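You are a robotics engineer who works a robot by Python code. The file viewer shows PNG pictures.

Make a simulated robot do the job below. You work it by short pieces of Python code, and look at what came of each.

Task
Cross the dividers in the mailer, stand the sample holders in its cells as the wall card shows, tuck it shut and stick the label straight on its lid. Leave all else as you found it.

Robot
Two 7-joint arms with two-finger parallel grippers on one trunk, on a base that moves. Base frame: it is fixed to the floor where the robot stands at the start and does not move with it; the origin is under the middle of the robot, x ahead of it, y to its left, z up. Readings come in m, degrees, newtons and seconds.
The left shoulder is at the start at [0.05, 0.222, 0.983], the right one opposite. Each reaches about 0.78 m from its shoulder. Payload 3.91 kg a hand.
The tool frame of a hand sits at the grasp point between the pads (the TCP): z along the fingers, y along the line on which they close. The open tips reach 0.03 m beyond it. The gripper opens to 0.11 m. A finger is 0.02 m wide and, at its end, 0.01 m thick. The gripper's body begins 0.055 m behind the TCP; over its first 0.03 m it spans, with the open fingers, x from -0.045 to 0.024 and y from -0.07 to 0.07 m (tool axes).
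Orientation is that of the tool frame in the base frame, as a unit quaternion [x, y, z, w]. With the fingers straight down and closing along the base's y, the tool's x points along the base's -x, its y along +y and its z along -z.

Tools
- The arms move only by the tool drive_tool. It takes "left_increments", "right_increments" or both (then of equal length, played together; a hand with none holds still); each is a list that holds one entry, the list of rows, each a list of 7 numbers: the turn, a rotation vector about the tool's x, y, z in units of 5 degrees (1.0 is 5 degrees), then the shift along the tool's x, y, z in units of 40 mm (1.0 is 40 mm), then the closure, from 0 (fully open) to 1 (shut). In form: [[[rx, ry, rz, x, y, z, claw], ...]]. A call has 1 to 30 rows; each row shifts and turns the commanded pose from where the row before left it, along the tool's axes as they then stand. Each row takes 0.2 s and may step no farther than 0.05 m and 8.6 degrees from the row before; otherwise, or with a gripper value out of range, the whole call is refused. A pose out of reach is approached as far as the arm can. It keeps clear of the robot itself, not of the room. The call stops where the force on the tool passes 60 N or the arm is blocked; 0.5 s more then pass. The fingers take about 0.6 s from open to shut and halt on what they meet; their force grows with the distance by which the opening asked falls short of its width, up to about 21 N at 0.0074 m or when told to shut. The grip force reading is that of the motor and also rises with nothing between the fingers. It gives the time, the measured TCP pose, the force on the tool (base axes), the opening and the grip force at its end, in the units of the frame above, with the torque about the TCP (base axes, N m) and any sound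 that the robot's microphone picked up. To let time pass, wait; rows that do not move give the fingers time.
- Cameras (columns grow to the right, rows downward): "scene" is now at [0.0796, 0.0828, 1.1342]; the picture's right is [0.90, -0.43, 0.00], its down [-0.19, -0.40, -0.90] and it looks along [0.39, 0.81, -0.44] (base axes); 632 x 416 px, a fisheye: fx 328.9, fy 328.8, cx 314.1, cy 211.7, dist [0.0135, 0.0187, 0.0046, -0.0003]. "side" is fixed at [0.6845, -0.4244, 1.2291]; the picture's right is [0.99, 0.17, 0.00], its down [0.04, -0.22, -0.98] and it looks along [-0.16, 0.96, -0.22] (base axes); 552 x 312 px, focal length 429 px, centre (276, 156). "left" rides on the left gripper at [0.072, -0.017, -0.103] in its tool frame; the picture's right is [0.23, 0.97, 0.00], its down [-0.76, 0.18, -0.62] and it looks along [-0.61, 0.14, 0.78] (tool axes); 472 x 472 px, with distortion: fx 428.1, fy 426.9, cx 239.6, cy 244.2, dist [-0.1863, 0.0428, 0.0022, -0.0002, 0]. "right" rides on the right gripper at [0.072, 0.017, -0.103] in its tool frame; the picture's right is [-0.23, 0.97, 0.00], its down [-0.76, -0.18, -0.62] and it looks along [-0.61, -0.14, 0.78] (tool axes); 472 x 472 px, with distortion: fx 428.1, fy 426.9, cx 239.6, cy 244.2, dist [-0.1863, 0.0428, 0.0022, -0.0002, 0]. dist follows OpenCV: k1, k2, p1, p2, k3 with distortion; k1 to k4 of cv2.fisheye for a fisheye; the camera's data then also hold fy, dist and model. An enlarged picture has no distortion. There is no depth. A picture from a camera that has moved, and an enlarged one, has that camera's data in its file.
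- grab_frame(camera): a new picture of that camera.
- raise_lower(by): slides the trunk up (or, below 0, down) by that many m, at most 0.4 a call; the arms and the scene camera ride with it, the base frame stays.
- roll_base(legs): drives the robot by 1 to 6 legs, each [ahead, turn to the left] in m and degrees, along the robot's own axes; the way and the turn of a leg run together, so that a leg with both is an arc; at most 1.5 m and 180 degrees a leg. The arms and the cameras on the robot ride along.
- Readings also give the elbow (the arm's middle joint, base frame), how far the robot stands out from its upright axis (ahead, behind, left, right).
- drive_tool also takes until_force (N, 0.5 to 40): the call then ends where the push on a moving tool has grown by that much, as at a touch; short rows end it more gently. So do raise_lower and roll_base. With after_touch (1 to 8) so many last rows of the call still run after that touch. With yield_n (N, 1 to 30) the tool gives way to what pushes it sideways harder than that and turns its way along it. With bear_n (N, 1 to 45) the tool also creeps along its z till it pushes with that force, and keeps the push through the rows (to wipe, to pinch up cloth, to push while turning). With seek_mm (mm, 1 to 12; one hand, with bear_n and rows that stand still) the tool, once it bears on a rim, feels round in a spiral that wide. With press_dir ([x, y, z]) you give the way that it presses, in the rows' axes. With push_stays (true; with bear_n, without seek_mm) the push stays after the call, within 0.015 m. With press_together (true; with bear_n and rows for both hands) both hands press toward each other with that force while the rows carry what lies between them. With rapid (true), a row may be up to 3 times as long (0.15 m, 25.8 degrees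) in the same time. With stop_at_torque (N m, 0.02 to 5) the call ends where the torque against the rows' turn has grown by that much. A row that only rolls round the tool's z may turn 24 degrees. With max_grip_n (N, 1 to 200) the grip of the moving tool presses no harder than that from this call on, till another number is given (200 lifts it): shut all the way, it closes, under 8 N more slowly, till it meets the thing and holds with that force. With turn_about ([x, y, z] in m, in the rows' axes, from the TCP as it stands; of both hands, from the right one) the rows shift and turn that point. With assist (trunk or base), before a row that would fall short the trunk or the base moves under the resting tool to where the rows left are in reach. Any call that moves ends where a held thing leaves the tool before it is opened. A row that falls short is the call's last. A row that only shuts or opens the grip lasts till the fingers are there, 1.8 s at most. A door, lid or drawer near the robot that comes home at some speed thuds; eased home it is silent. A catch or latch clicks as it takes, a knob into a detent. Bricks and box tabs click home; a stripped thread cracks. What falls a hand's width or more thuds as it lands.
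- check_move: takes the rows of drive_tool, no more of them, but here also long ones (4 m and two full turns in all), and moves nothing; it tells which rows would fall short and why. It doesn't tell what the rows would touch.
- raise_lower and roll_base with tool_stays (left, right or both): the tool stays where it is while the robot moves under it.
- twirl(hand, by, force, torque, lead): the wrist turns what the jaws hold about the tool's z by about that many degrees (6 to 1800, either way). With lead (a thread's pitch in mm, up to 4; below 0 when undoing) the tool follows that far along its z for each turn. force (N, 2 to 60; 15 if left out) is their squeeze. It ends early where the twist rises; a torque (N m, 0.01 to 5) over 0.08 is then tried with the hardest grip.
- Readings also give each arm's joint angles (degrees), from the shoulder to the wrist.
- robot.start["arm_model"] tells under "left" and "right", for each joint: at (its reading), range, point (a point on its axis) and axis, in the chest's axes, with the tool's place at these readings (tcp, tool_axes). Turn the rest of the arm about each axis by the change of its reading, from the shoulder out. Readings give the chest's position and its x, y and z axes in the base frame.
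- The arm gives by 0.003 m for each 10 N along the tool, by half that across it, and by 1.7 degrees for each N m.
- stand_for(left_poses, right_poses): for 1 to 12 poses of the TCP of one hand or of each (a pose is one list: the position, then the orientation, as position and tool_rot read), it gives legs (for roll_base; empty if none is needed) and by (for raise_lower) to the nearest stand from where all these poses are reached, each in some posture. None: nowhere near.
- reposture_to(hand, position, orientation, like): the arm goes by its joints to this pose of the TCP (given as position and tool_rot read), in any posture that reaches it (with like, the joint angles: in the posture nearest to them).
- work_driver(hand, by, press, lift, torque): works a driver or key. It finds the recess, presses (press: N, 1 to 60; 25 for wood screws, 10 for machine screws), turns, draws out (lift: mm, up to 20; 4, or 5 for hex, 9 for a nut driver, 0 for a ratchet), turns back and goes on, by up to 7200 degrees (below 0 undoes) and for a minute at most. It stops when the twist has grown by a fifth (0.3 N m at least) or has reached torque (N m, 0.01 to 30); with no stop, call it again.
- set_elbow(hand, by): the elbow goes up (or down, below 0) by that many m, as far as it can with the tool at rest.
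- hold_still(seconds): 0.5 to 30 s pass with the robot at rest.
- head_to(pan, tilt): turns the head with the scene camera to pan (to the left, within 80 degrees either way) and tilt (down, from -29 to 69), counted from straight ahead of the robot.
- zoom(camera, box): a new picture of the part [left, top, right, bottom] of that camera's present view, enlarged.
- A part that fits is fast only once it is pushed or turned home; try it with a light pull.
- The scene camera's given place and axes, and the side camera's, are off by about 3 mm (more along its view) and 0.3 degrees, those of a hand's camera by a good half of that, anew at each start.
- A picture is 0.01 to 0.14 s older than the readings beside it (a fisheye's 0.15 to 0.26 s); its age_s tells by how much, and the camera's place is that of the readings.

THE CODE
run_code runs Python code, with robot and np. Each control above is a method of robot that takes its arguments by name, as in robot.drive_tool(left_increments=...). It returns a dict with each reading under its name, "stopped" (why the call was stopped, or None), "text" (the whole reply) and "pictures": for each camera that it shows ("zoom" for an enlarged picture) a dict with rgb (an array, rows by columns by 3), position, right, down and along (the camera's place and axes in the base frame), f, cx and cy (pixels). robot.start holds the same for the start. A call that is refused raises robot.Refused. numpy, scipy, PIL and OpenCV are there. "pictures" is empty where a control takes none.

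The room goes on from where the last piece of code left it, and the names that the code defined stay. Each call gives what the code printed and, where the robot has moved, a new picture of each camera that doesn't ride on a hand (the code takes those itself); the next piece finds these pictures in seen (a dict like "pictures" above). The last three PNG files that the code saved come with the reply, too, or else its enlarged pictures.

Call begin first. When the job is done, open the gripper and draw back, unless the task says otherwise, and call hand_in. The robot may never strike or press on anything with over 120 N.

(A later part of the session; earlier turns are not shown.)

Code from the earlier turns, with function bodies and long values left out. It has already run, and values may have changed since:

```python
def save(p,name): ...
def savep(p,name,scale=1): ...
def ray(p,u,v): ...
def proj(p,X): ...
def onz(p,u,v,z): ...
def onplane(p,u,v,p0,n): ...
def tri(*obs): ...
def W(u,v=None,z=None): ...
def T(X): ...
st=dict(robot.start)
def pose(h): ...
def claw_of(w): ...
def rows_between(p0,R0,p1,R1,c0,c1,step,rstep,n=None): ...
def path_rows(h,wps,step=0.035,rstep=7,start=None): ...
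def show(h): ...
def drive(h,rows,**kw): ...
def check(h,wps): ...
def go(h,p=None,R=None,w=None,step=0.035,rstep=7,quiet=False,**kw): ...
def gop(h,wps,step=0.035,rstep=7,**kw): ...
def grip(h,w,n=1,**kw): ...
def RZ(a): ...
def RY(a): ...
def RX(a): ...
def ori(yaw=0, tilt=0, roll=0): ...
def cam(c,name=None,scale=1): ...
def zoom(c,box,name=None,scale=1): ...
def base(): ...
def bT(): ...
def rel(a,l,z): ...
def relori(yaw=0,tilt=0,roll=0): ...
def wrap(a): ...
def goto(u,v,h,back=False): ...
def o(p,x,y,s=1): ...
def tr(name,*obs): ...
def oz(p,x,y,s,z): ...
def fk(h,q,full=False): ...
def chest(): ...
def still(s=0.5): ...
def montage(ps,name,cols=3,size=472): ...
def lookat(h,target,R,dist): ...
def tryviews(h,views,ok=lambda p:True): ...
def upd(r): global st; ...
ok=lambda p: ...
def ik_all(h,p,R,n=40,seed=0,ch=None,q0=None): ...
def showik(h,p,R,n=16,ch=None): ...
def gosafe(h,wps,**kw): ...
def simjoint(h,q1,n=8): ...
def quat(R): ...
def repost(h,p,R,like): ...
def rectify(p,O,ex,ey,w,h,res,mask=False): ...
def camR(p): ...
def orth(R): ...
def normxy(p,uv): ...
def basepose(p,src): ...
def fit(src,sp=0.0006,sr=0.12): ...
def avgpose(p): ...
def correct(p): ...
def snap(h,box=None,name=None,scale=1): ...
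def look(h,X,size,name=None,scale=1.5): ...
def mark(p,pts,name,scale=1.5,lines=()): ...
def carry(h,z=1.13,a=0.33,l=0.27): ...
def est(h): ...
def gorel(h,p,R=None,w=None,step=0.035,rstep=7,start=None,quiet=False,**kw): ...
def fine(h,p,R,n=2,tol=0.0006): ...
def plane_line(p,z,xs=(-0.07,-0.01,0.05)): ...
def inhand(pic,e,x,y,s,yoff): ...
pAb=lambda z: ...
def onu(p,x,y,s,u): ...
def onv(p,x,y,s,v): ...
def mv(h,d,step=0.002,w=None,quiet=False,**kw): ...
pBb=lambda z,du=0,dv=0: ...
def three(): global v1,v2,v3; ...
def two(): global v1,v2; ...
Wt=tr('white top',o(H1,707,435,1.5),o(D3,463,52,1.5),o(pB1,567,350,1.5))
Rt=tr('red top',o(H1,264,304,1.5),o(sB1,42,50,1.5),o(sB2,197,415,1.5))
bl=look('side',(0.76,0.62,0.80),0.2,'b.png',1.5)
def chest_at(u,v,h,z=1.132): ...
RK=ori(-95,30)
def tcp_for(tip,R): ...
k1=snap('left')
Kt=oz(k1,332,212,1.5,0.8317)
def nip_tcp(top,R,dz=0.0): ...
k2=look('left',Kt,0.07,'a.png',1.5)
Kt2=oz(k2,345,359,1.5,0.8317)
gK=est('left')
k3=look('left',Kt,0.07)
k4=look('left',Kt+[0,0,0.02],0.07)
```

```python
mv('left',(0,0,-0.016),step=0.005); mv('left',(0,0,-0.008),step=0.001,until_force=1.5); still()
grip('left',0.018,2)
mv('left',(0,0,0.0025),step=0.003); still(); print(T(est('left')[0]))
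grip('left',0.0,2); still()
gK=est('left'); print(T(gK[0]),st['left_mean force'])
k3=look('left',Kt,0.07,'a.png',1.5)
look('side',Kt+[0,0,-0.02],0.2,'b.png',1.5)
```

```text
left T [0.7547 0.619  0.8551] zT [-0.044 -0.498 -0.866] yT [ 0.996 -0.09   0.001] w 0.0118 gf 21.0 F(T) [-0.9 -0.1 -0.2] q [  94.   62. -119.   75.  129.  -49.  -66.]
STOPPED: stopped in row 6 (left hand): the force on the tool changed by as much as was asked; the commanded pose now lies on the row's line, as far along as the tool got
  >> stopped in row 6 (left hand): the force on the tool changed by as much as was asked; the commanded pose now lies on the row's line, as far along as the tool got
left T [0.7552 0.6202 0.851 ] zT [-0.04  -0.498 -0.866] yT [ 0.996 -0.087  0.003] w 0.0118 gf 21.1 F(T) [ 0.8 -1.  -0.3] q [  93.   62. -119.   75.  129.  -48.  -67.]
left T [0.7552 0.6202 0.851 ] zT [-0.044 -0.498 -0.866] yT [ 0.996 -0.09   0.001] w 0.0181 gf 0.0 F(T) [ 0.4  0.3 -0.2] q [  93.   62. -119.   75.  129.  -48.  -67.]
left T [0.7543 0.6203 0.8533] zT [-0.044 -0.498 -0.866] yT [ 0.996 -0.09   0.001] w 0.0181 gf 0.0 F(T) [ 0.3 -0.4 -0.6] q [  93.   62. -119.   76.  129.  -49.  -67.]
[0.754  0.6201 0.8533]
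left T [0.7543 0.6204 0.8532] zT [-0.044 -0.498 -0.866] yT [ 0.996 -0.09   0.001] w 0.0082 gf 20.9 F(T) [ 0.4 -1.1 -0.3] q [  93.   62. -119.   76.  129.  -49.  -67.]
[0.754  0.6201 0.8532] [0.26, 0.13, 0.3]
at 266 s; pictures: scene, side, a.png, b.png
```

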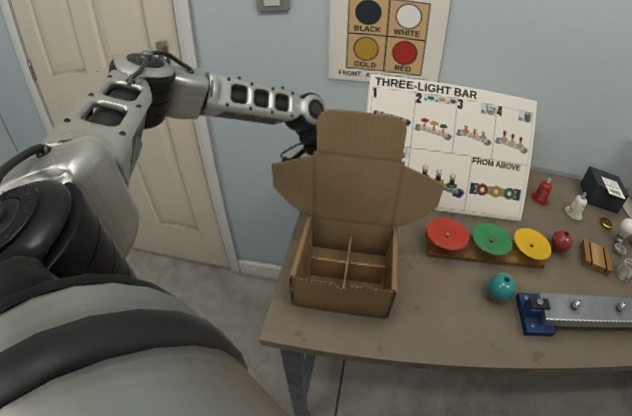

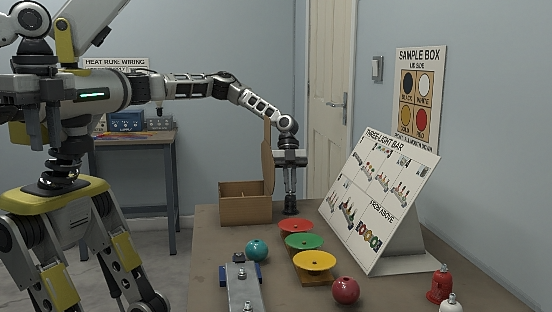

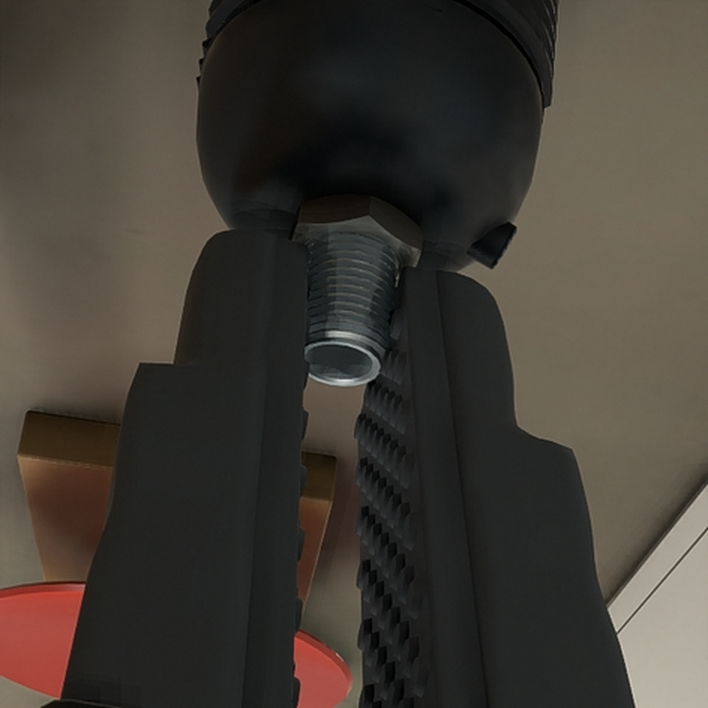

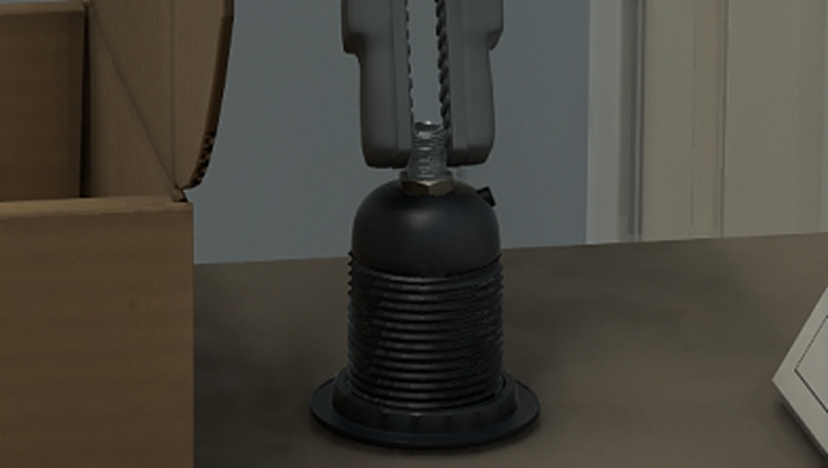

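```python
hb={}
hb['left']=gK[1].T@(W(Kt2[0],Kt2[1],0.760)-gK[0]); print(hb)
def hp(h,base,R): return W(base)-R@hb[h]
CELL=dict(black=(0.646,0.644),white=(0.646,0.5748),gold=(0.5765,0.644),red=(0.5765,0.5748))
mv('left',(0.004,0,0.03),step=0.008)
RK2=ori(-30,30)
gosafe('left',[(hp('left',(0.76,0.68,0.83),RK),RK),(hp('left',(0.76,0.84,0.87),RK),RK),(hp('left',(0.60,0.84,0.87),ori(-70,30)),ori(-70,30))],step=0.02,rstep=4)
gosafe('left',[(hp('left',(0.59,0.66,0.875),RK2),RK2),(hp('left',(0.635,0.645,0.865),RK2),RK2)],step=0.02,rstep=4)
gorel('left',hp('left',(*CELL['black'],0.852),RK2),RK2,step=0.008)
gorel('left',hp('left',(*CELL['black'],0.822),RK2),RK2,step=0.008,until_force=2)
fine('left',hp('left',(*CELL['black'],0.820),RK2),RK2,1,0.001)
def ring(c,r,n=24): return [(c[0]+r*np.cos(a),c[1]+r*np.sin(a),c[2]) for a in np.linspace(0,2*np.pi,n,endpoint=False)]
s1=look('scene',(0.61,0.61,0.82),0.19); mark(s1,ring((*CELL['black'],0.821),0.0285),'a.png',1.5)
look('side',(0.63,0.62,0.87),0.25,'b.png',1.5)
```

```text
{'left': array([0.0375, 0.0011, 0.086 ])}
left T [0.7601 0.6211 0.8831] zT [-0.044 -0.498 -0.866] yT [ 0.996 -0.09   0.001] w 0.0082 gf 20.5 F(T) [ 0.9  0.8 -1.2] q [  97.   63. -118.   76.  127.  -53.  -64.]
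left T [0.5948 0.849  0.9629] zT [ 0.165 -0.47  -0.867] yT [ 0.939  0.344 -0.008] w 0.0082 gf 20.9 F(T) [-0.7 -0.5 -0.6] q [ 111.  127. -101.  122.  102.  -79.  -41.]
NOT MOVED: left hand would fall short: row 4, 5 (row 4: joint 4 at its end (1 is at the shoulder); short by 0.011 m and 2.0 degrees; another posture of the arm reaches the last pose; with assist the robot looks for a place from which the rows are in reach)
left T [0.6354 0.6474 0.9453] zT [ 0.438 -0.249 -0.864] yT [0.506 0.862 0.008] w 0.0082 gf 20.8 F(T) [-0.8 -0.2 -0.9] q [ 106.   83. -113.  133.   60.  -67.   60.]
left T [0.6363 0.65   0.9172] zT [ 0.433 -0.248 -0.867] yT [0.499 0.867 0.001] w 0.0082 gf 21.1 F(T) [ 0.2 -0.1  0.7] q [ 101.   82. -115.  132.   55.  -63.   64.]
fine err mm [-0.3 -0.1 -0.6] deg [ 0.4  -0.   -0.17]
at 281 s; pictures: scene, side, a.png, b.png
```

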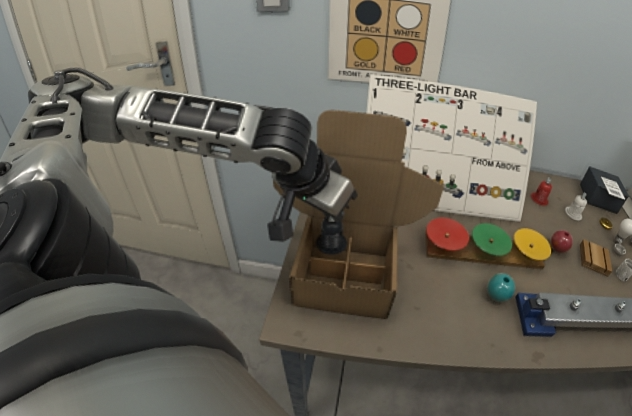

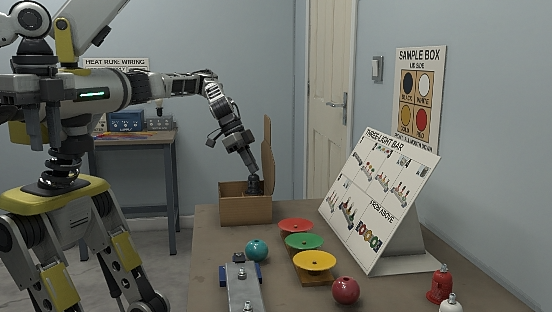

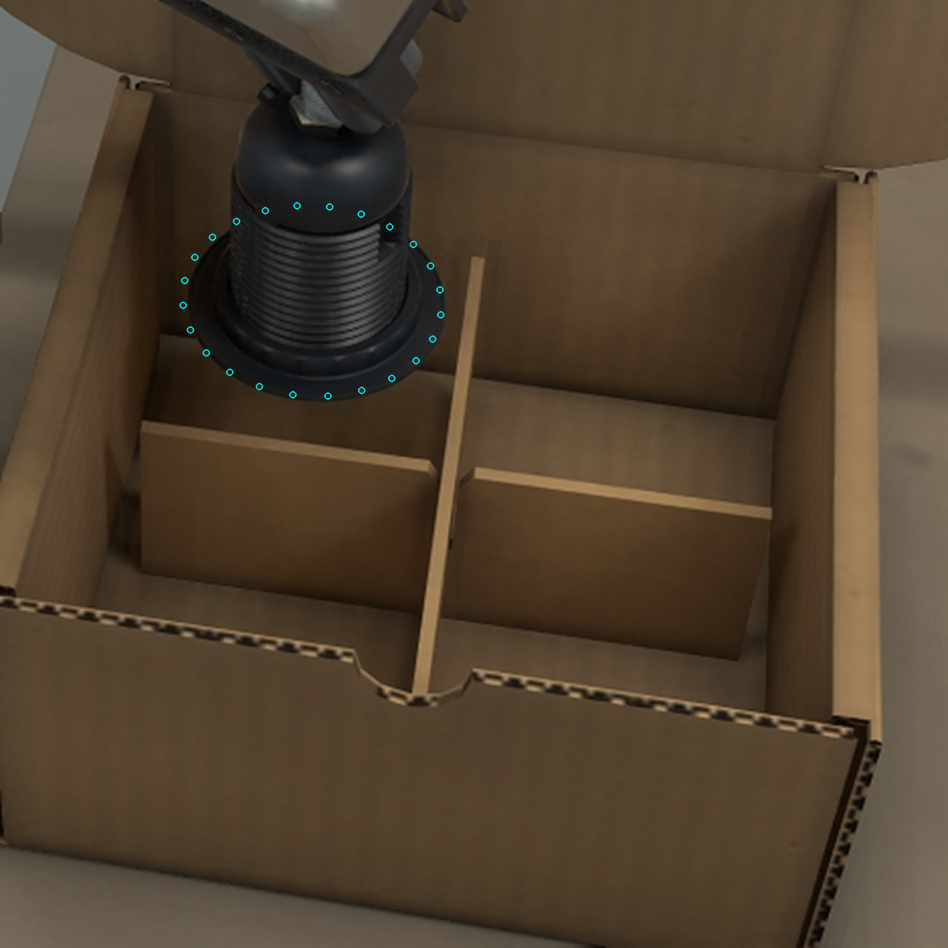

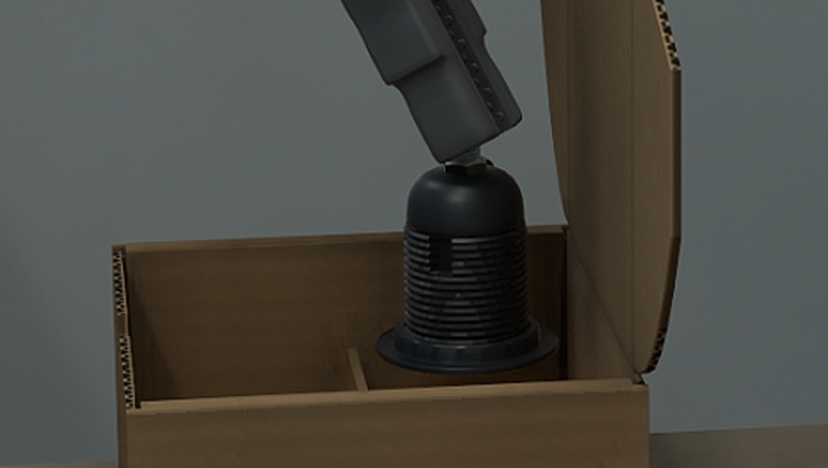

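```python
def gosafe(h,wps,**kw):
    c=check(h,wps)
    if not c.startswith('every'): raise RuntimeError('NOT MOVED: '+c)
    return gop(h,wps,**kw)
def upd(r):
    global st
    for k,v in r.items():
        if k not in('pictures',): st[k]=v
    known=('t:','left_','right_','trunk travel','robot x','stands out','chest ','head pan','left joints allow','right joints allow')
    extra=[l[:170] for l in r['text'].split('\n') if l.strip() and not l.startswith(known)]
    if extra: print('  >>',' | '.join(extra))
    elif r.get('stopped'): print('STOPPED:',r['stopped'])
    return r
def setdown(h,cell,R,dv=0,du=0):
    c=CELL[cell]
    r=gorel(h,hp(h,(c[0]+du,c[1]+dv,0.769),R),R,step=0.005,until_force=2)
    if r['stopped']: raise RuntimeError('touched early')
    r=mv(h,(0,0,-0.010),step=0.001,until_force=1.5); still()
    pe,Re=est(h); print('base at',T(pe+Re@hb[h]),T(st[h+'_mean force']))
    return r
r=setdown('left','black',RK2,dv=0.0005)
if r['stopped']:
    grip('left',0.013,2); grip('left',0.024,2)
    mv('left',(-0.003,0.001,0.025),step=0.008)
    mv('left',(-0.02,0.01,0.06),step=0.02); still()
s1=look('scene',(0.61,0.61,0.80),0.19); mark(s1,ring((*CELL['black'],0.765),0.0285),'a.png',1.5)
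```

```text
left T [0.637  0.6481 0.8608] zT [ 0.434 -0.254 -0.865] yT [ 0.505  0.863 -0.001] w 0.0082 gf 20.8 F(T) [-0.5  0.1 -1. ] q [  94.   78. -121.  128.   43.  -55.   71.]
  >> stopped in row 7 (left hand): the force on the tool changed by as much as was asked; the commanded pose now lies on the row's line, as far along as the tool got
left T [0.6367 0.6508 0.8567] zT [ 0.431 -0.251 -0.867] yT [0.504 0.864 0.001] w 0.0082 gf 21.2 F(T) [ 0.5 -1.2  0.3] q [  93.   78. -121.  127.   42.  -54.   71.]
base at [0.6458 0.6461 0.7632] [ 0.3271 -0.1866  0.21  ]
left T [0.6367 0.6508 0.8567] zT [ 0.431 -0.251 -0.867] yT [0.504 0.864 0.001] w 0.0131 gf 0.0 F(T) [-0.4  0.   0.8] q [  93.   78. -121.  127.   42.  -54.   71.]
left T [0.6367 0.6508 0.8567] zT [ 0.431 -0.251 -0.867] yT [0.504 0.864 0.001] w 0.0244 gf 0.1 F(T) [ 0.1 -0.  -0.2] q [  93.   78. -121.  127.   42.  -54.   71.]
left T [0.6313 0.6486 0.8818] zT [ 0.431 -0.251 -0.867] yT [0.504 0.864 0.001] w 0.0244 gf 0.0 F(T) [-0.2 -0.3  0.9] q [  98.   81. -119.  131.   48.  -59.   67.]
left T [0.6127 0.6583 0.9414] zT [ 0.43  -0.253 -0.866] yT [ 0.506  0.862 -0.001] w 0.0244 gf 0.0 F(T) [-0.5 -0.   0.4] q [ 105.   87. -112.  138.   59.  -69.   61.]
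at 291 s; pictures: scene, side, a.png
```

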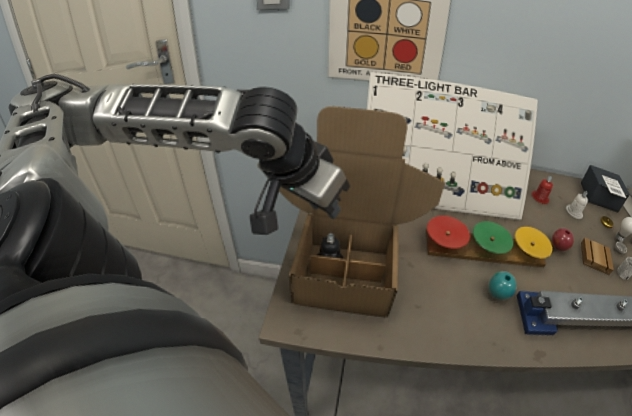

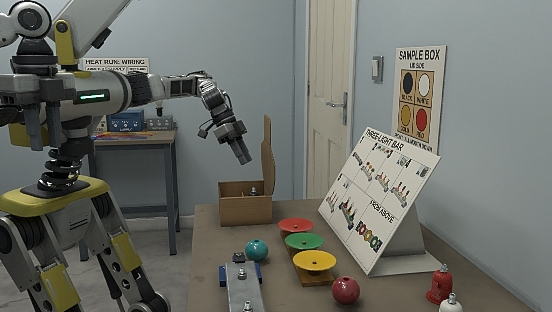

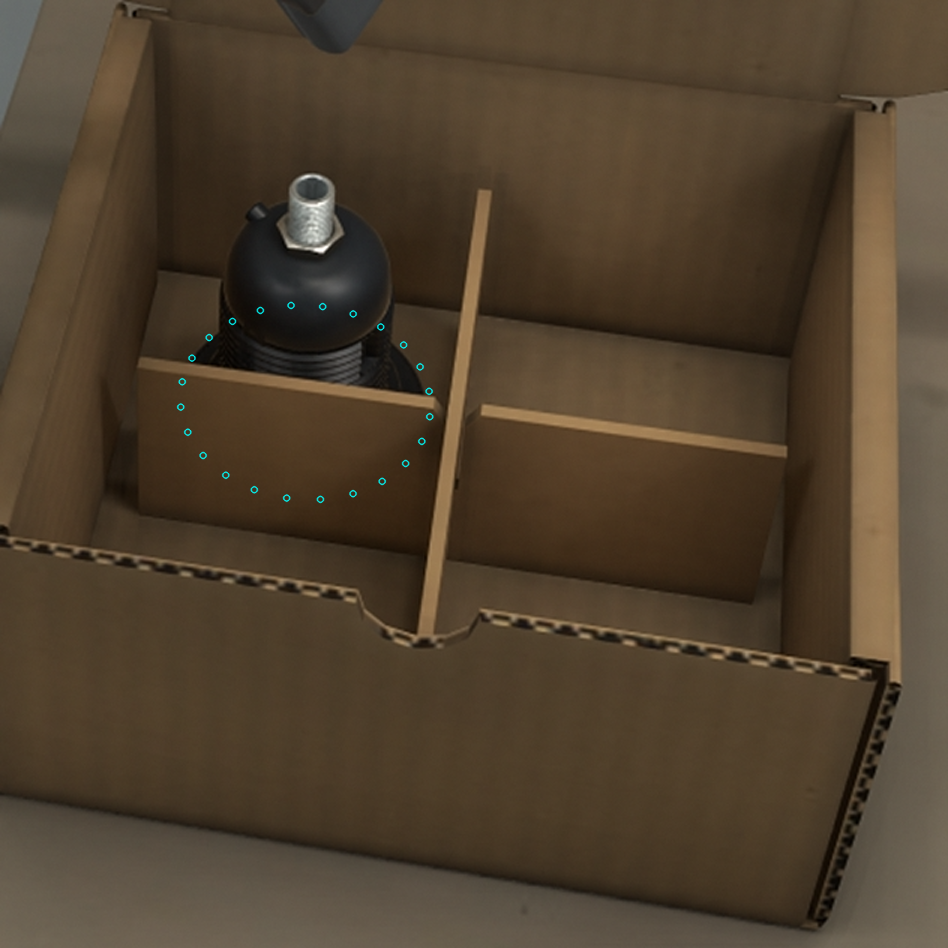

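```python
gosafe('left',[(W(0.59,0.65,1.02),ori(-33,12)),(rel(0.33,0.27,1.13),relori())])
carry('right')
goto(0.10,0.03,0)
t=st['t']; upd(robot.roll_base(legs=[[0.27-bT()[0],0]])); print(st['t']-t); base()
upd(robot.head_to(pan=-5,tilt=38))
```

```text
left T [0.5499 0.6467 1.1288] zT [ 0.001  0.002 -1.   ] yT [0.563 0.826 0.002] w 0.0244 gf 0.1 F(T) [-0.1 -0.6 -0.7] q [ 127.   65.  -94.  117.  118. -108.   56.]
right T [0.2486 0.2001 1.1288] zT [-0.002  0.001 -1.   ] yT [ 0.56   0.828 -0.   ] w 0.0239 gf 0.0 F(T) [-0.1 -0.1 -0.2] q [ 129.   65.  -97.  116.  -62.  108. -125.]
legs [[0.0, -58.221], [0.579, 0.0], [0.0, 92.521]] took 9.7
base T [0.0965 0.0397] hd -1.1000000000000014 chest z 1.1348 out [0.38, 0.293, 0.547, 0.547]
1.8000000000000114
base T [0.2663 0.0383] hd -1.0 chest z 1.1336 out [0.38, 0.293, 0.547, 0.547]
at 307 s; pictures: scene, side
```

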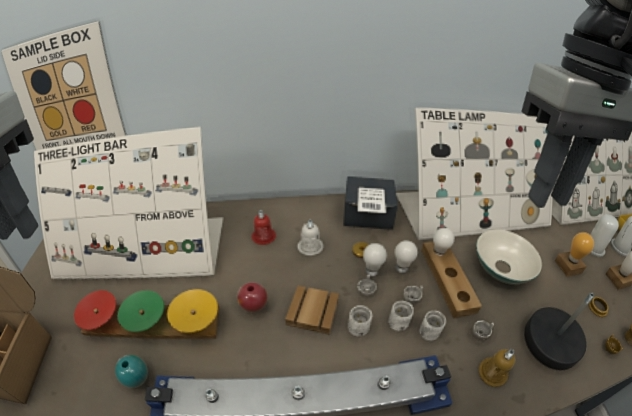

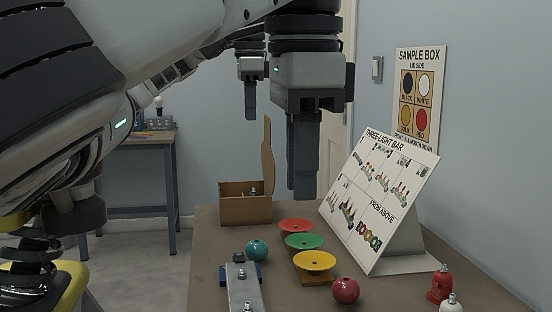

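```python
def nip_tcp(top,R,dz=0.0):
    hd=R[:,2].copy(); hd[2]=0; hd/=max(np.linalg.norm(hd),1e-6); tl=np.arccos(-R[2,2])
    tip=W(top[0],top[1],0.8317-0.0096+0.0095*np.sin(tl)+dz)+hd*0.004*np.sin(tl)/0.5
    return tip-0.03*R[:,2]
RR=ori(-10,32)
print(check('left',[(W(0.75,0.15,1.02),ori(-10,25),claw_of(0.026)),(nip_tcp(Rt,RR,0.06),RR),(nip_tcp(Rt,RR,0.0),RR)]))
gosafe('left',[(W(0.75,0.13,1.02),ori(-10,25),claw_of(0.026)),(nip_tcp(Rt,RR,0.06)-W(0.02,0,0),RR)])
gosafe('left',[(nip_tcp(Rt,RR,0.018),RR)],step=0.015)
fine('left',nip_tcp(Rt,RR,0.016),RR,1,0.001)
k2=look('left',Rt,0.07); mark(k2,[Rt],'a.png',1.5)
```

```text
every row is in reach
left T [0.9263 0.0857 0.9098] zT [ 0.519 -0.089 -0.85 ] yT [0.174 0.985 0.003] w 0.0264 gf 0.1 F(T) [ 0.5 -0.1  0.2] q [  90.   11. -105.   57.   76.  -54.   46.]
left T [0.9481 0.0833 0.8722] zT [ 0.522 -0.099 -0.847] yT [ 0.175  0.985 -0.007] w 0.0264 gf 0.0 F(T) [-0.2 -0.8  0.1] q [  84.    6. -103.   44.   77.  -49.   38.]
fine err mm [-0.2 -0.5  0.6] deg [-0.15  0.25  0.07]
at 313 s; pictures: scene, side, a.png
```

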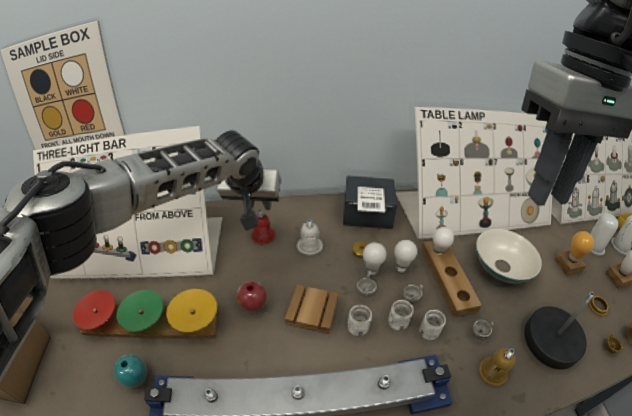

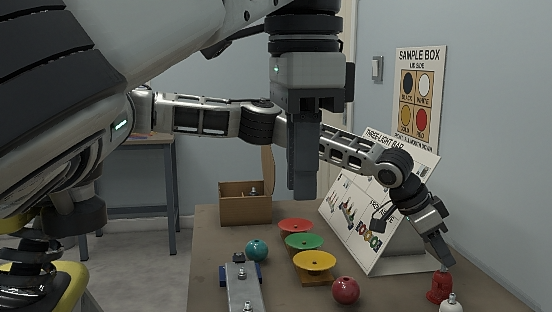

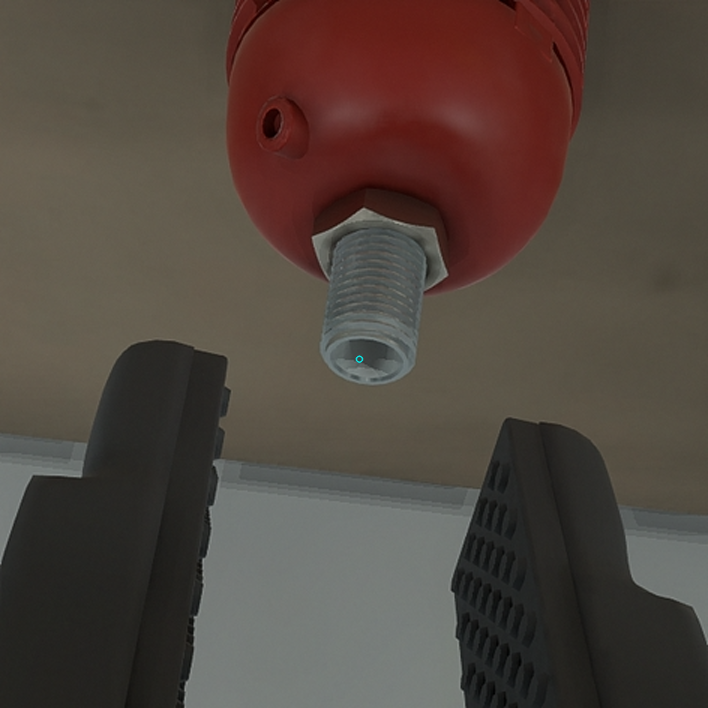

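```python
def takeholder(h,top,R):
    gorel(h,nip_tcp(top,R,0.0),R,step=0.004,until_force=3)
    still(); pe,Re=est(h); e=T(nip_tcp(top,R,0.0)-pe); print('err',e*1000)
    if abs(e[2])>0.001 or np.hypot(e[0],e[1])>0.0025:
        gorel(h,nip_tcp(top,R,0.0),R,start=(pe,Re)); still()
    grip(h,0.014); grip(h,0.0,2); still()
    g=est(h); print('z err',(nip_tcp(top,R,0.0)-g[0])[2]*1000)
    b=g[1].T@(W(top[0],top[1],0.760)-g[0]); b[1]=0; hb[h]=b; print(b)
    a=look(h,top,0.07)
    if not 0.007<st[h+'_grip_width']<0.0095:
        savep(a,'a.png',1.5); raise RuntimeError('odd width')
    mv(h,(0,0,0.025),step=0.006); still(); print(st[h+'_mean force'])
    b=look(h,top+[0,0,0.025],0.07); montage([a,b],'a.png',2,500)
Rt2=oz(k2,368,357,1.5,0.8317); print(Rt2)
takeholder('left',Rt2,RR)
```

```text
[0.9582 0.0834 0.8317]
left T [0.9462 0.0853 0.8536] zT [ 0.518 -0.089 -0.851] yT [0.176 0.984 0.004] w 0.0264 gf 0.1 F(T) [ 0.2 -0.5 -0.4] q [  82.    4. -103.   42.   76.  -48.   38.]
err [ 0.3512  0.6526 -0.659 ]
left T [0.9458 0.0843 0.8534] zT [ 0.518 -0.086 -0.851] yT [0.166 0.986 0.001] w 0.0141 gf 0.0 F(T) [1.1 0.1 0.5] q [  82.    4. -103.   41.   76.  -48.   38.]
left T [0.9457 0.0842 0.8534] zT [ 0.519 -0.091 -0.85 ] yT [0.174 0.985 0.001] w 0.0082 gf 21.1 F(T) [-0.4  0.   0.6] q [  82.    4. -103.   41.   76.  -48.   37.]
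z err -1.5272707345385106
[0.0398 0.     0.086 ]
left T [0.9469 0.0848 0.8794] zT [ 0.519 -0.091 -0.85 ] yT [0.174 0.985 0.001] w 0.0082 gf 21.0 F(T) [-0.1 -0.4 -0.2] q [  85.    6. -102.   44.   76.  -51.   38.]
[0.32, -0.31, -0.26]
at 318 s; pictures: scene, side, a.png
```

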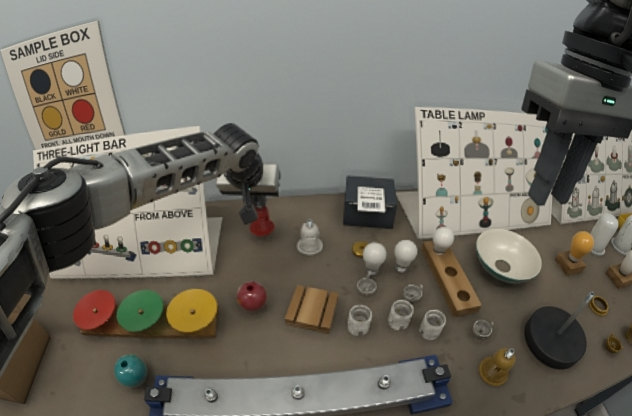

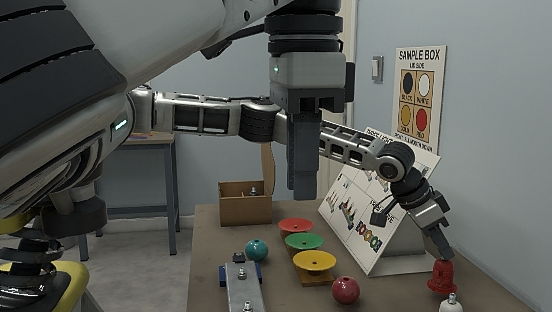

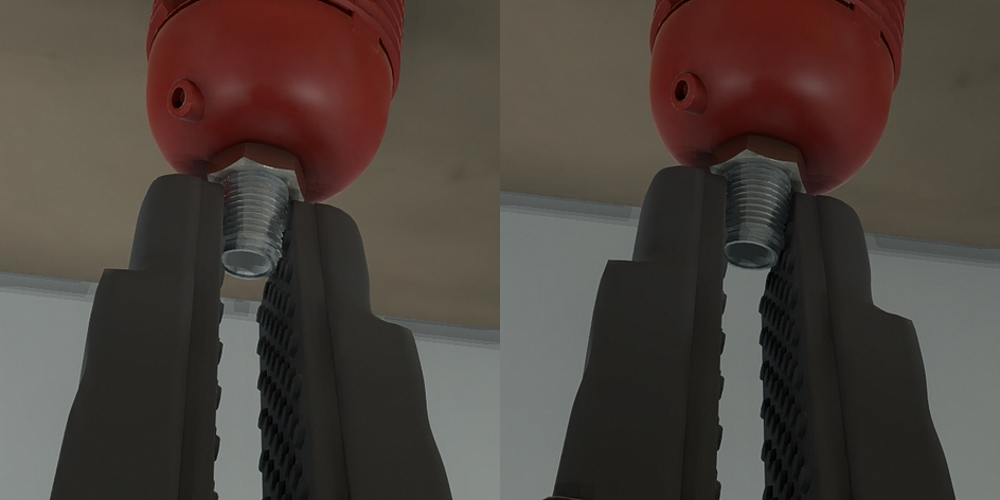

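```python
gosafe('left',[(W(0.90,0.085,0.95),RR),(W(0.78,0.13,1.08),RR),(rel(0.43,0.27,1.19),relori(0,32))],step=0.025,rstep=4)
RWh=ori(0,28)
gosafe('right',[(W(0.72,-0.10,1.04),ori(0,18),claw_of(0.026)),(nip_tcp(Wt,RWh,0.07)-W(0.02,0,0),RWh)])
gosafe('right',[(nip_tcp(Wt,RWh,0.018),RWh)],step=0.015)
fine('right',nip_tcp(Wt,RWh,0.016),RWh,1,0.001)
k2=look('right',Wt,0.07); mark(k2,[Wt],'a.png',1.5)
```

```text
left T [0.7018 0.2997 1.1883] zT [ 0.525 -0.014 -0.851] yT [ 0.016  1.    -0.006] w 0.0082 gf 21.1 F(T) [ 0.6 -0.2 -1. ] q [129.  63. -92. 113.  95. -93.  51.]
right T [ 0.8856 -0.0229  0.9201] zT [ 0.468 -0.005 -0.884] yT [ 0.002  1.    -0.005] w 0.0262 gf 0.0 F(T) [-0.1  0.3  0.4] q [  95.   12. -108.   67. -104.   61. -118.]
right T [ 0.9024 -0.0216  0.871 ] zT [ 0.468  0.007 -0.884] yT [-0.003  1.     0.006] w 0.0262 gf 0.1 F(T) [-0.  -0.1  0.1] q [  88.    8. -109.   57. -105.   56. -122.]
fine err mm [-0.5 -1.3  0.5] deg [0.09 0.22 0.05]
at 329 s; pictures: scene, side, a.png
```

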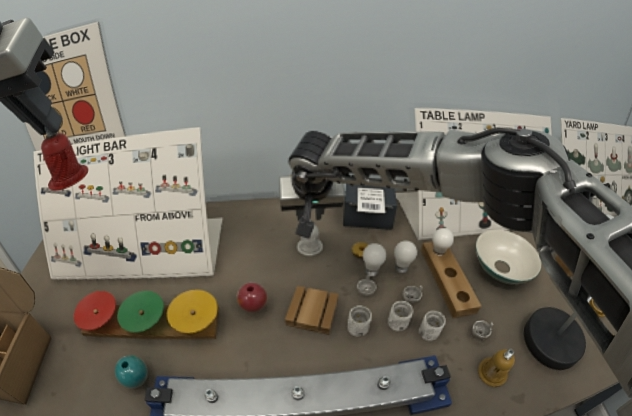

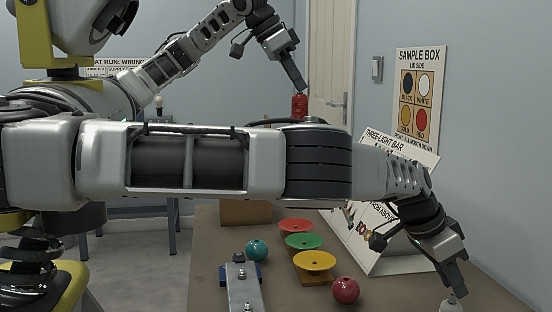

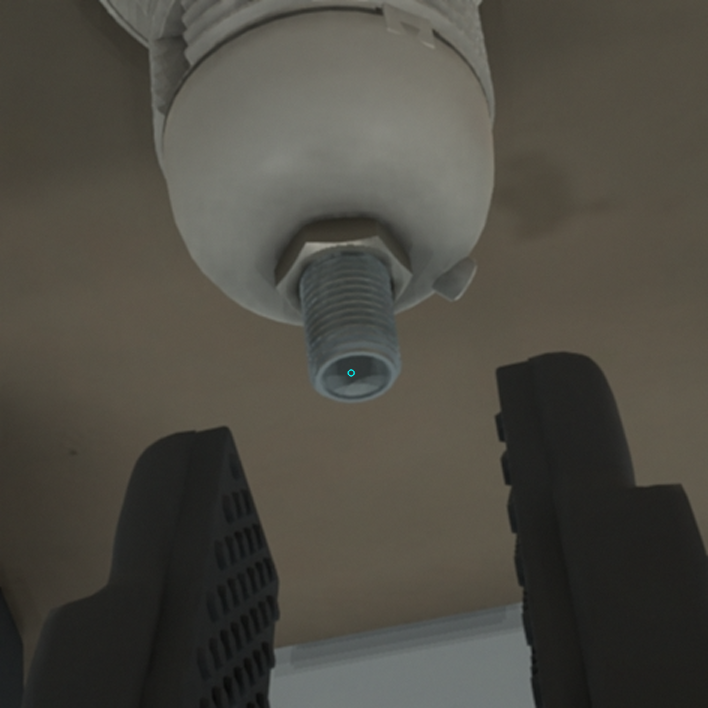

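```python
Wt2=oz(k2,356,376,1.5,0.8317); print(Wt2)
takeholder('right',Wt2,RWh)
```

```text
[ 0.9157 -0.0207  0.8317]
right T [ 0.904  -0.0202  0.855 ] zT [ 0.472  0.001 -0.882] yT [-0.004  1.    -0.001] w 0.0262 gf 0.1 F(T) [-0.2 -0.3  1. ] q [  87.    7. -110.   55. -106.   54. -122.]
err [ 1.5367 -0.3118 -1.1143]
right T [ 0.9062 -0.0214  0.8547] zT [ 0.464 -0.001 -0.886] yT [ 0.001  1.    -0.001] w 0.0262 gf 0.1 F(T) [-0.1  0.   0.7] q [  86.    6. -110.   53. -105.   54. -123.]
right T [ 0.9062 -0.0212  0.8547] zT [ 0.464 -0.001 -0.886] yT [ 0.001  1.    -0.001] w 0.0141 gf 0.0 F(T) [-0.5  0.1 -0.5] q [  86.    6. -110.   54. -105.   54. -123.]
right T [ 0.9059 -0.0209  0.8537] zT [ 0.464 -0.001 -0.886] yT [ 0.001  1.    -0.001] w 0.0085 gf 20.7 F(T) [ 0.  -0.5  1.9] q [  86.    6. -110.   54. -105.   54. -123.]
z err 0.6837696715097374
[0.0344 0.     0.0863]
right T [ 0.9067 -0.0204  0.8772] zT [ 0.464 -0.001 -0.886] yT [ 0.001  1.    -0.001] w 0.0085 gf 20.9 F(T) [-0.4  0.7 -0.2] q [  89.    7. -108.   56. -104.   57. -123.]
[-0.1, -0.06, -0.09]
at 335 s; pictures: scene, side, a.png
```

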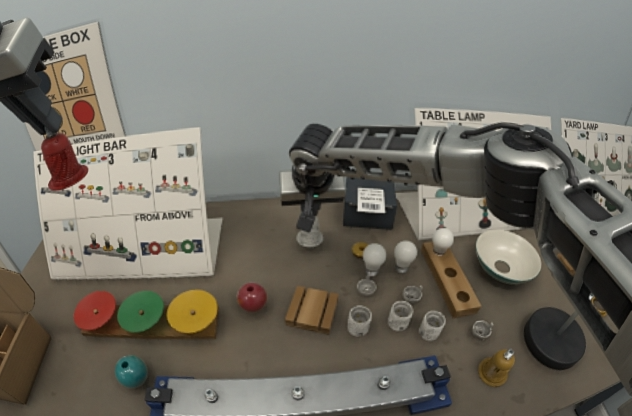

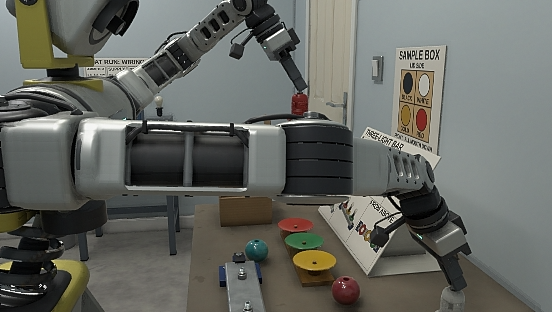

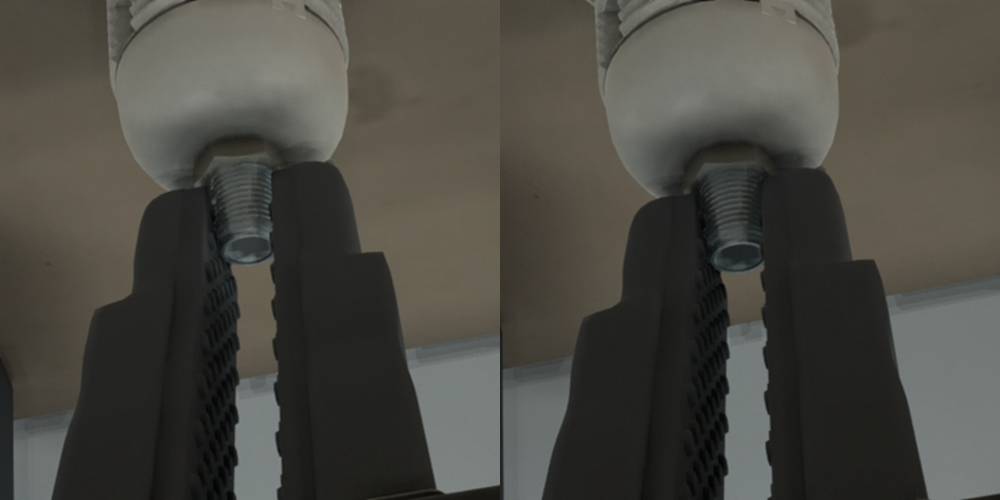

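```python
gosafe('right',[(W(0.87,-0.025,0.97),RWh),(W(0.78,-0.10,1.08),RWh),(rel(0.42,-0.27,1.19),relori(0,28))],step=0.025,rstep=4)
still()
G1=look('scene',(0.565,-0.30,0.80),0.16,'a.png',1.2)
LB2=look('scene',(0.97,-0.165,0.83),0.2,'b.png',1.5)
upd(robot.roll_base(legs=[[-0.19,0]])); base()
goto(0.06,0.61,0)
upd(robot.roll_base(legs=[[0.15-bT()[0],0]])); base()
upd(robot.head_to(pan=0,tilt=45))
```

```text
right T [ 0.6803 -0.2408  1.19  ] zT [ 0.472 -0.004 -0.882] yT [0.014 1.    0.003] w 0.0085 gf 20.6 F(T) [ 0.  -1.2  0. ] q [ 132.   63.  -94.  112.  -80.   95. -130.]
base T [0.0803 0.0405] hd -0.8000000000000007 chest z 1.1333 out [0.454, 0.293, 0.54, 0.541]
legs [[0.0, 92.836], [0.57, 0.0], [0.0, -92.036]] took 10.9
base T [0.0895 0.6235] hd -0.3000000000000007 chest z 1.1332 out [0.454, 0.293, 0.54, 0.541]
base T [0.1496 0.6216] hd 0.1999999999999993 chest z 1.1331 out [0.455, 0.293, 0.54, 0.541]
at 356 s; pictures: scene, side, a.png, b.png
```

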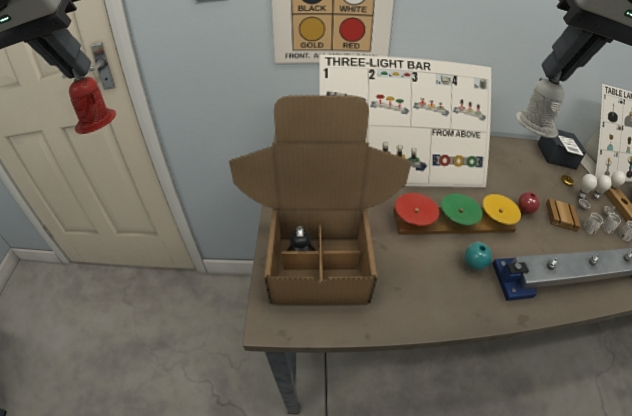

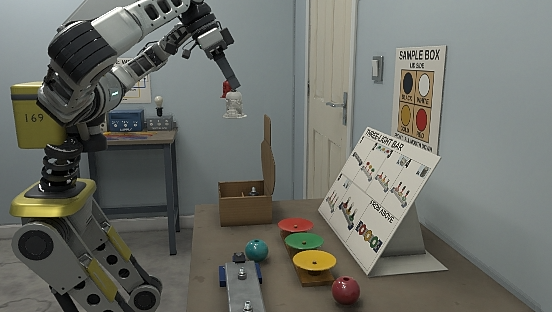

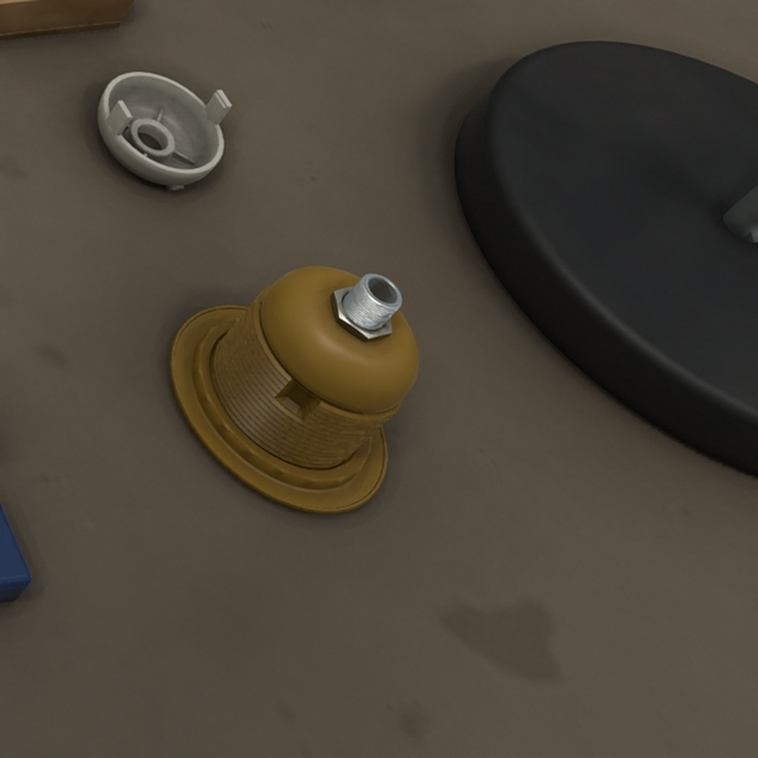

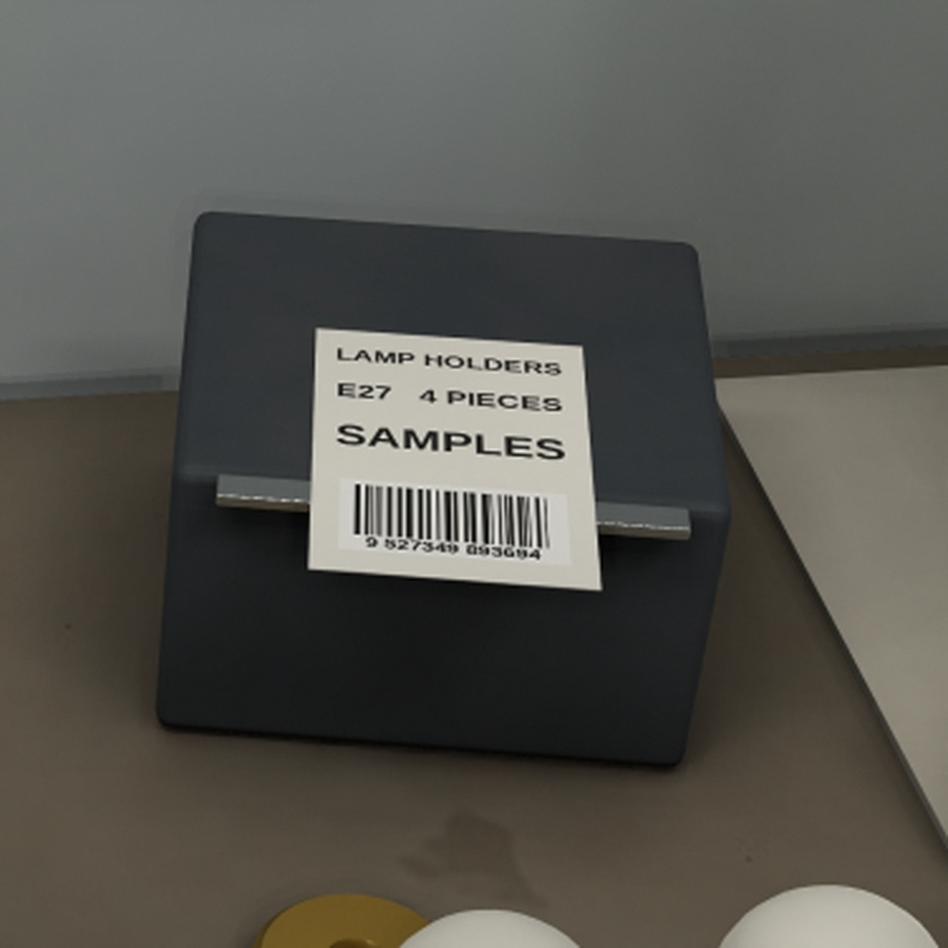

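```python
Gt=oz(G1,382,291,1.2,0.8317); print('gold',Gt)
def overcell(h,cell,R):
    c=CELL[cell]
    gosafe(h,[(hp(h,(0.585,c[1]+(0.08 if h=='left' else -0.08),0.95),R),R),(hp(h,(c[0]-0.008,c[1],0.87),R),R)],step=0.022,rstep=4)
    gorel(h,hp(h,(*c,0.853),R),R,step=0.008,quiet=True)
    gorel(h,hp(h,(*c,0.822),R),R,step=0.008,until_force=2)
    fine(h,hp(h,(*c,0.820),R),R,1,0.001)
    s1=look('scene',(0.61,0.61,0.82),0.19); mark(s1,ring((*c,0.821),0.0285),'a.png',1.5)
    s2=look('side',(0.61,0.6,0.87),0.25); mark(s2,ring((*c,0.821),0.0285)+[(*c,0.892)],'b.png',1.5)
RW2=ori(25,27.7)
overcell('right','white',RW2)
```

```text
gold [ 0.5592 -0.3004  0.8317]
right T [0.631  0.5705 0.9629] zT [ 0.422  0.194 -0.886] yT [-0.419  0.908 -0.   ] w 0.0085 gf 20.6 F(T) [-0.8 -0.6 -0.1] q [ 102.   31. -105.  108. -106.   62. -122.]
right T [0.6371 0.5714 0.9135] zT [ 0.422  0.196 -0.885] yT [-0.419  0.908  0.001] w 0.0085 gf 21.4 F(T) [-0.2 -0.   0.6] q [  96.   30. -108.  105. -113.   58. -120.]
fine err mm [-0.1 -0.4 -0.7] deg [ 0.36 -0.05  0.14]
at 364 s; pictures: scene, side, a.png, b.png
```

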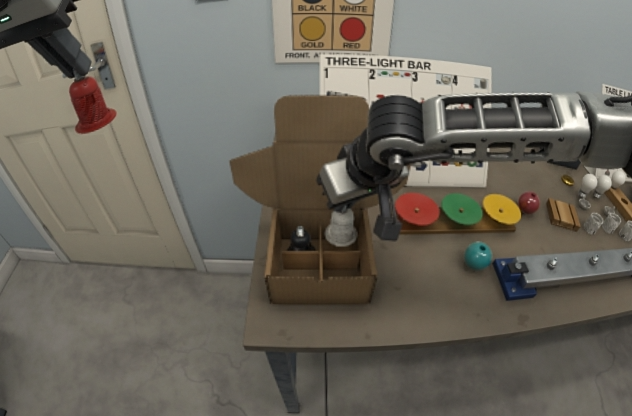

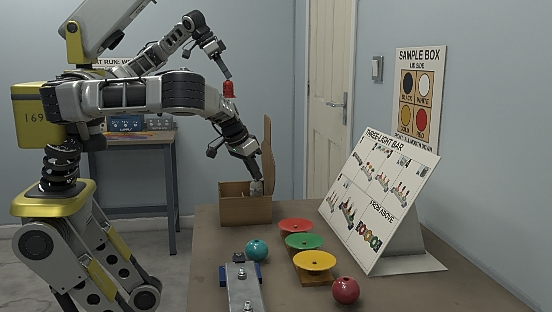

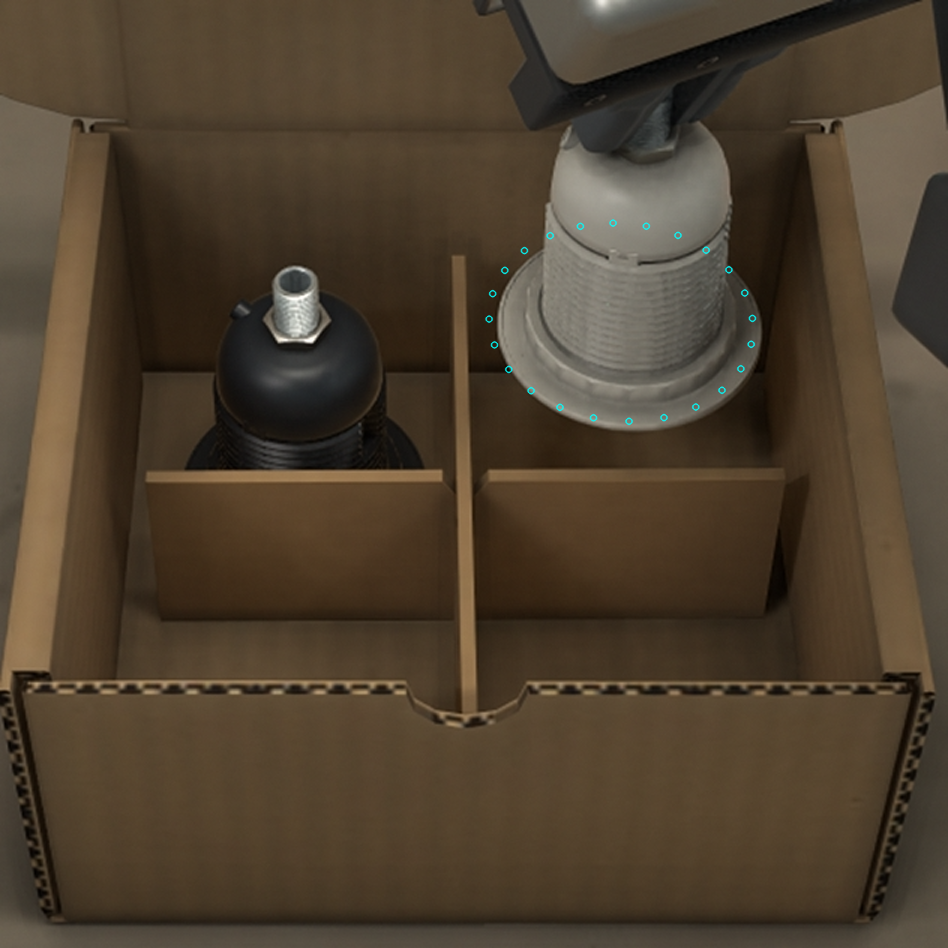

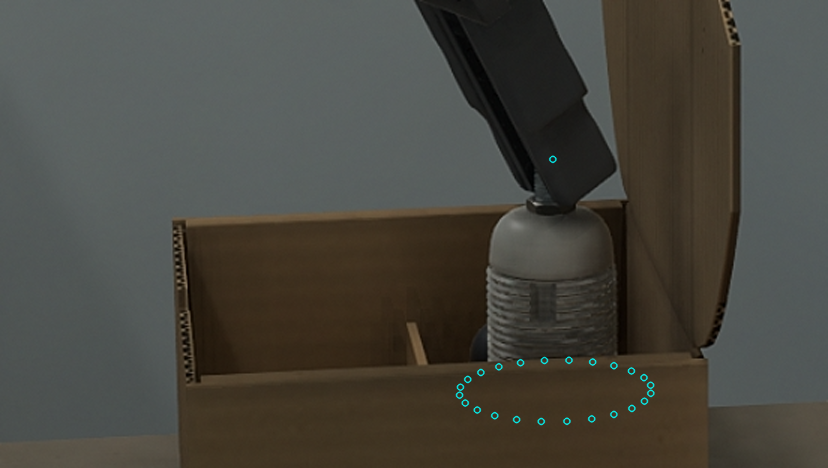

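```python
def release(h):
    grip(h,0.013,2); grip(h,0.024,2)
    mv(h,(-0.003,0,0.025),step=0.008,quiet=True)
    mv(h,(-0.02,0,0.06),step=0.02)
r=setdown('right','white',RW2,dv=0.0015)
assert r['stopped']
release('right')
gosafe('right',[(W(0.54,0.45,1.05),ori(10,12)),(rel(0.33,-0.27,1.13),relori())])
RR2=ori(-35,31.7)
overcell('left','red',RR2)
```

```text
right T [0.6382 0.5727 0.8602] zT [ 0.431  0.195 -0.881] yT [-0.419  0.908 -0.004] w 0.0085 gf 21.5 F(T) [ 0.   0.6 -1.2] q [  90.   28. -110.  102. -121.   54. -117.]
  >> stopped in row 7 (right hand): the force on the tool changed by as much as was asked; the commanded pose now lies on the row's line, as far along as the tool got
right T [0.6381 0.5723 0.8558] zT [ 0.429  0.195 -0.882] yT [-0.419  0.908 -0.003] w 0.0085 gf 20.9 F(T) [ 0.2 -0.6  0.5] q [  91.   28. -112.  102. -120.   53. -117.]
base at [0.6473 0.5765 0.7633] [ 0.2232  0.1875 -0.27  ]
right T [0.6382 0.5722 0.8558] zT [ 0.428  0.201 -0.881] yT [-0.428  0.904 -0.002] w 0.0132 gf 0.0 F(T) [ 0.2 -0.3 -0.3] q [  91.   28. -112.  102. -120.   53. -117.]
right T [0.6383 0.5722 0.8558] zT [ 0.428  0.201 -0.881] yT [-0.428  0.904 -0.002] w 0.0242 gf 0.0 F(T) [ 0.2 -0.2  0.1] q [  91.   28. -112.  102. -120.   53. -117.]
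right T [0.6149 0.5721 0.9401] zT [ 0.428  0.201 -0.881] yT [-0.428  0.904 -0.002] w 0.0242 gf 0.1 F(T) [ 0.9 -0.2 -0.6] q [ 101.   32. -107.  111. -111.   61. -118.]
right T [0.4812 0.3542 1.1313] zT [-0.004 -0.001 -1.   ] yT [-0.004  1.    -0.001] w 0.0242 gf 0.1 F(T) [-0.  -0.1  0.7] q [ 130.   64.  -97.  115.  -61.  109. -125.]
left T [0.5595 0.5817 0.9651] zT [ 0.432 -0.304 -0.849] yT [ 0.574  0.819 -0.001] w 0.0082 gf 21.1 F(T) [1.  0.9 0.5] q [ 101.   18. -102.  115.   66.  -64.   70.]
left T [0.567  0.5815 0.916 ] zT [ 0.431 -0.303 -0.85 ] yT [ 0.573  0.82  -0.002] w 0.0082 gf 21.3 F(T) [ 0.2 -0.2 -0.1] q [  95.   18. -106.  112.   58.  -61.   71.]
fine err mm [0.3 0.2 0.1] deg [ 0.21  0.06 -0.02]
at 383 s; pictures: scene, side, a.png, b.png
```

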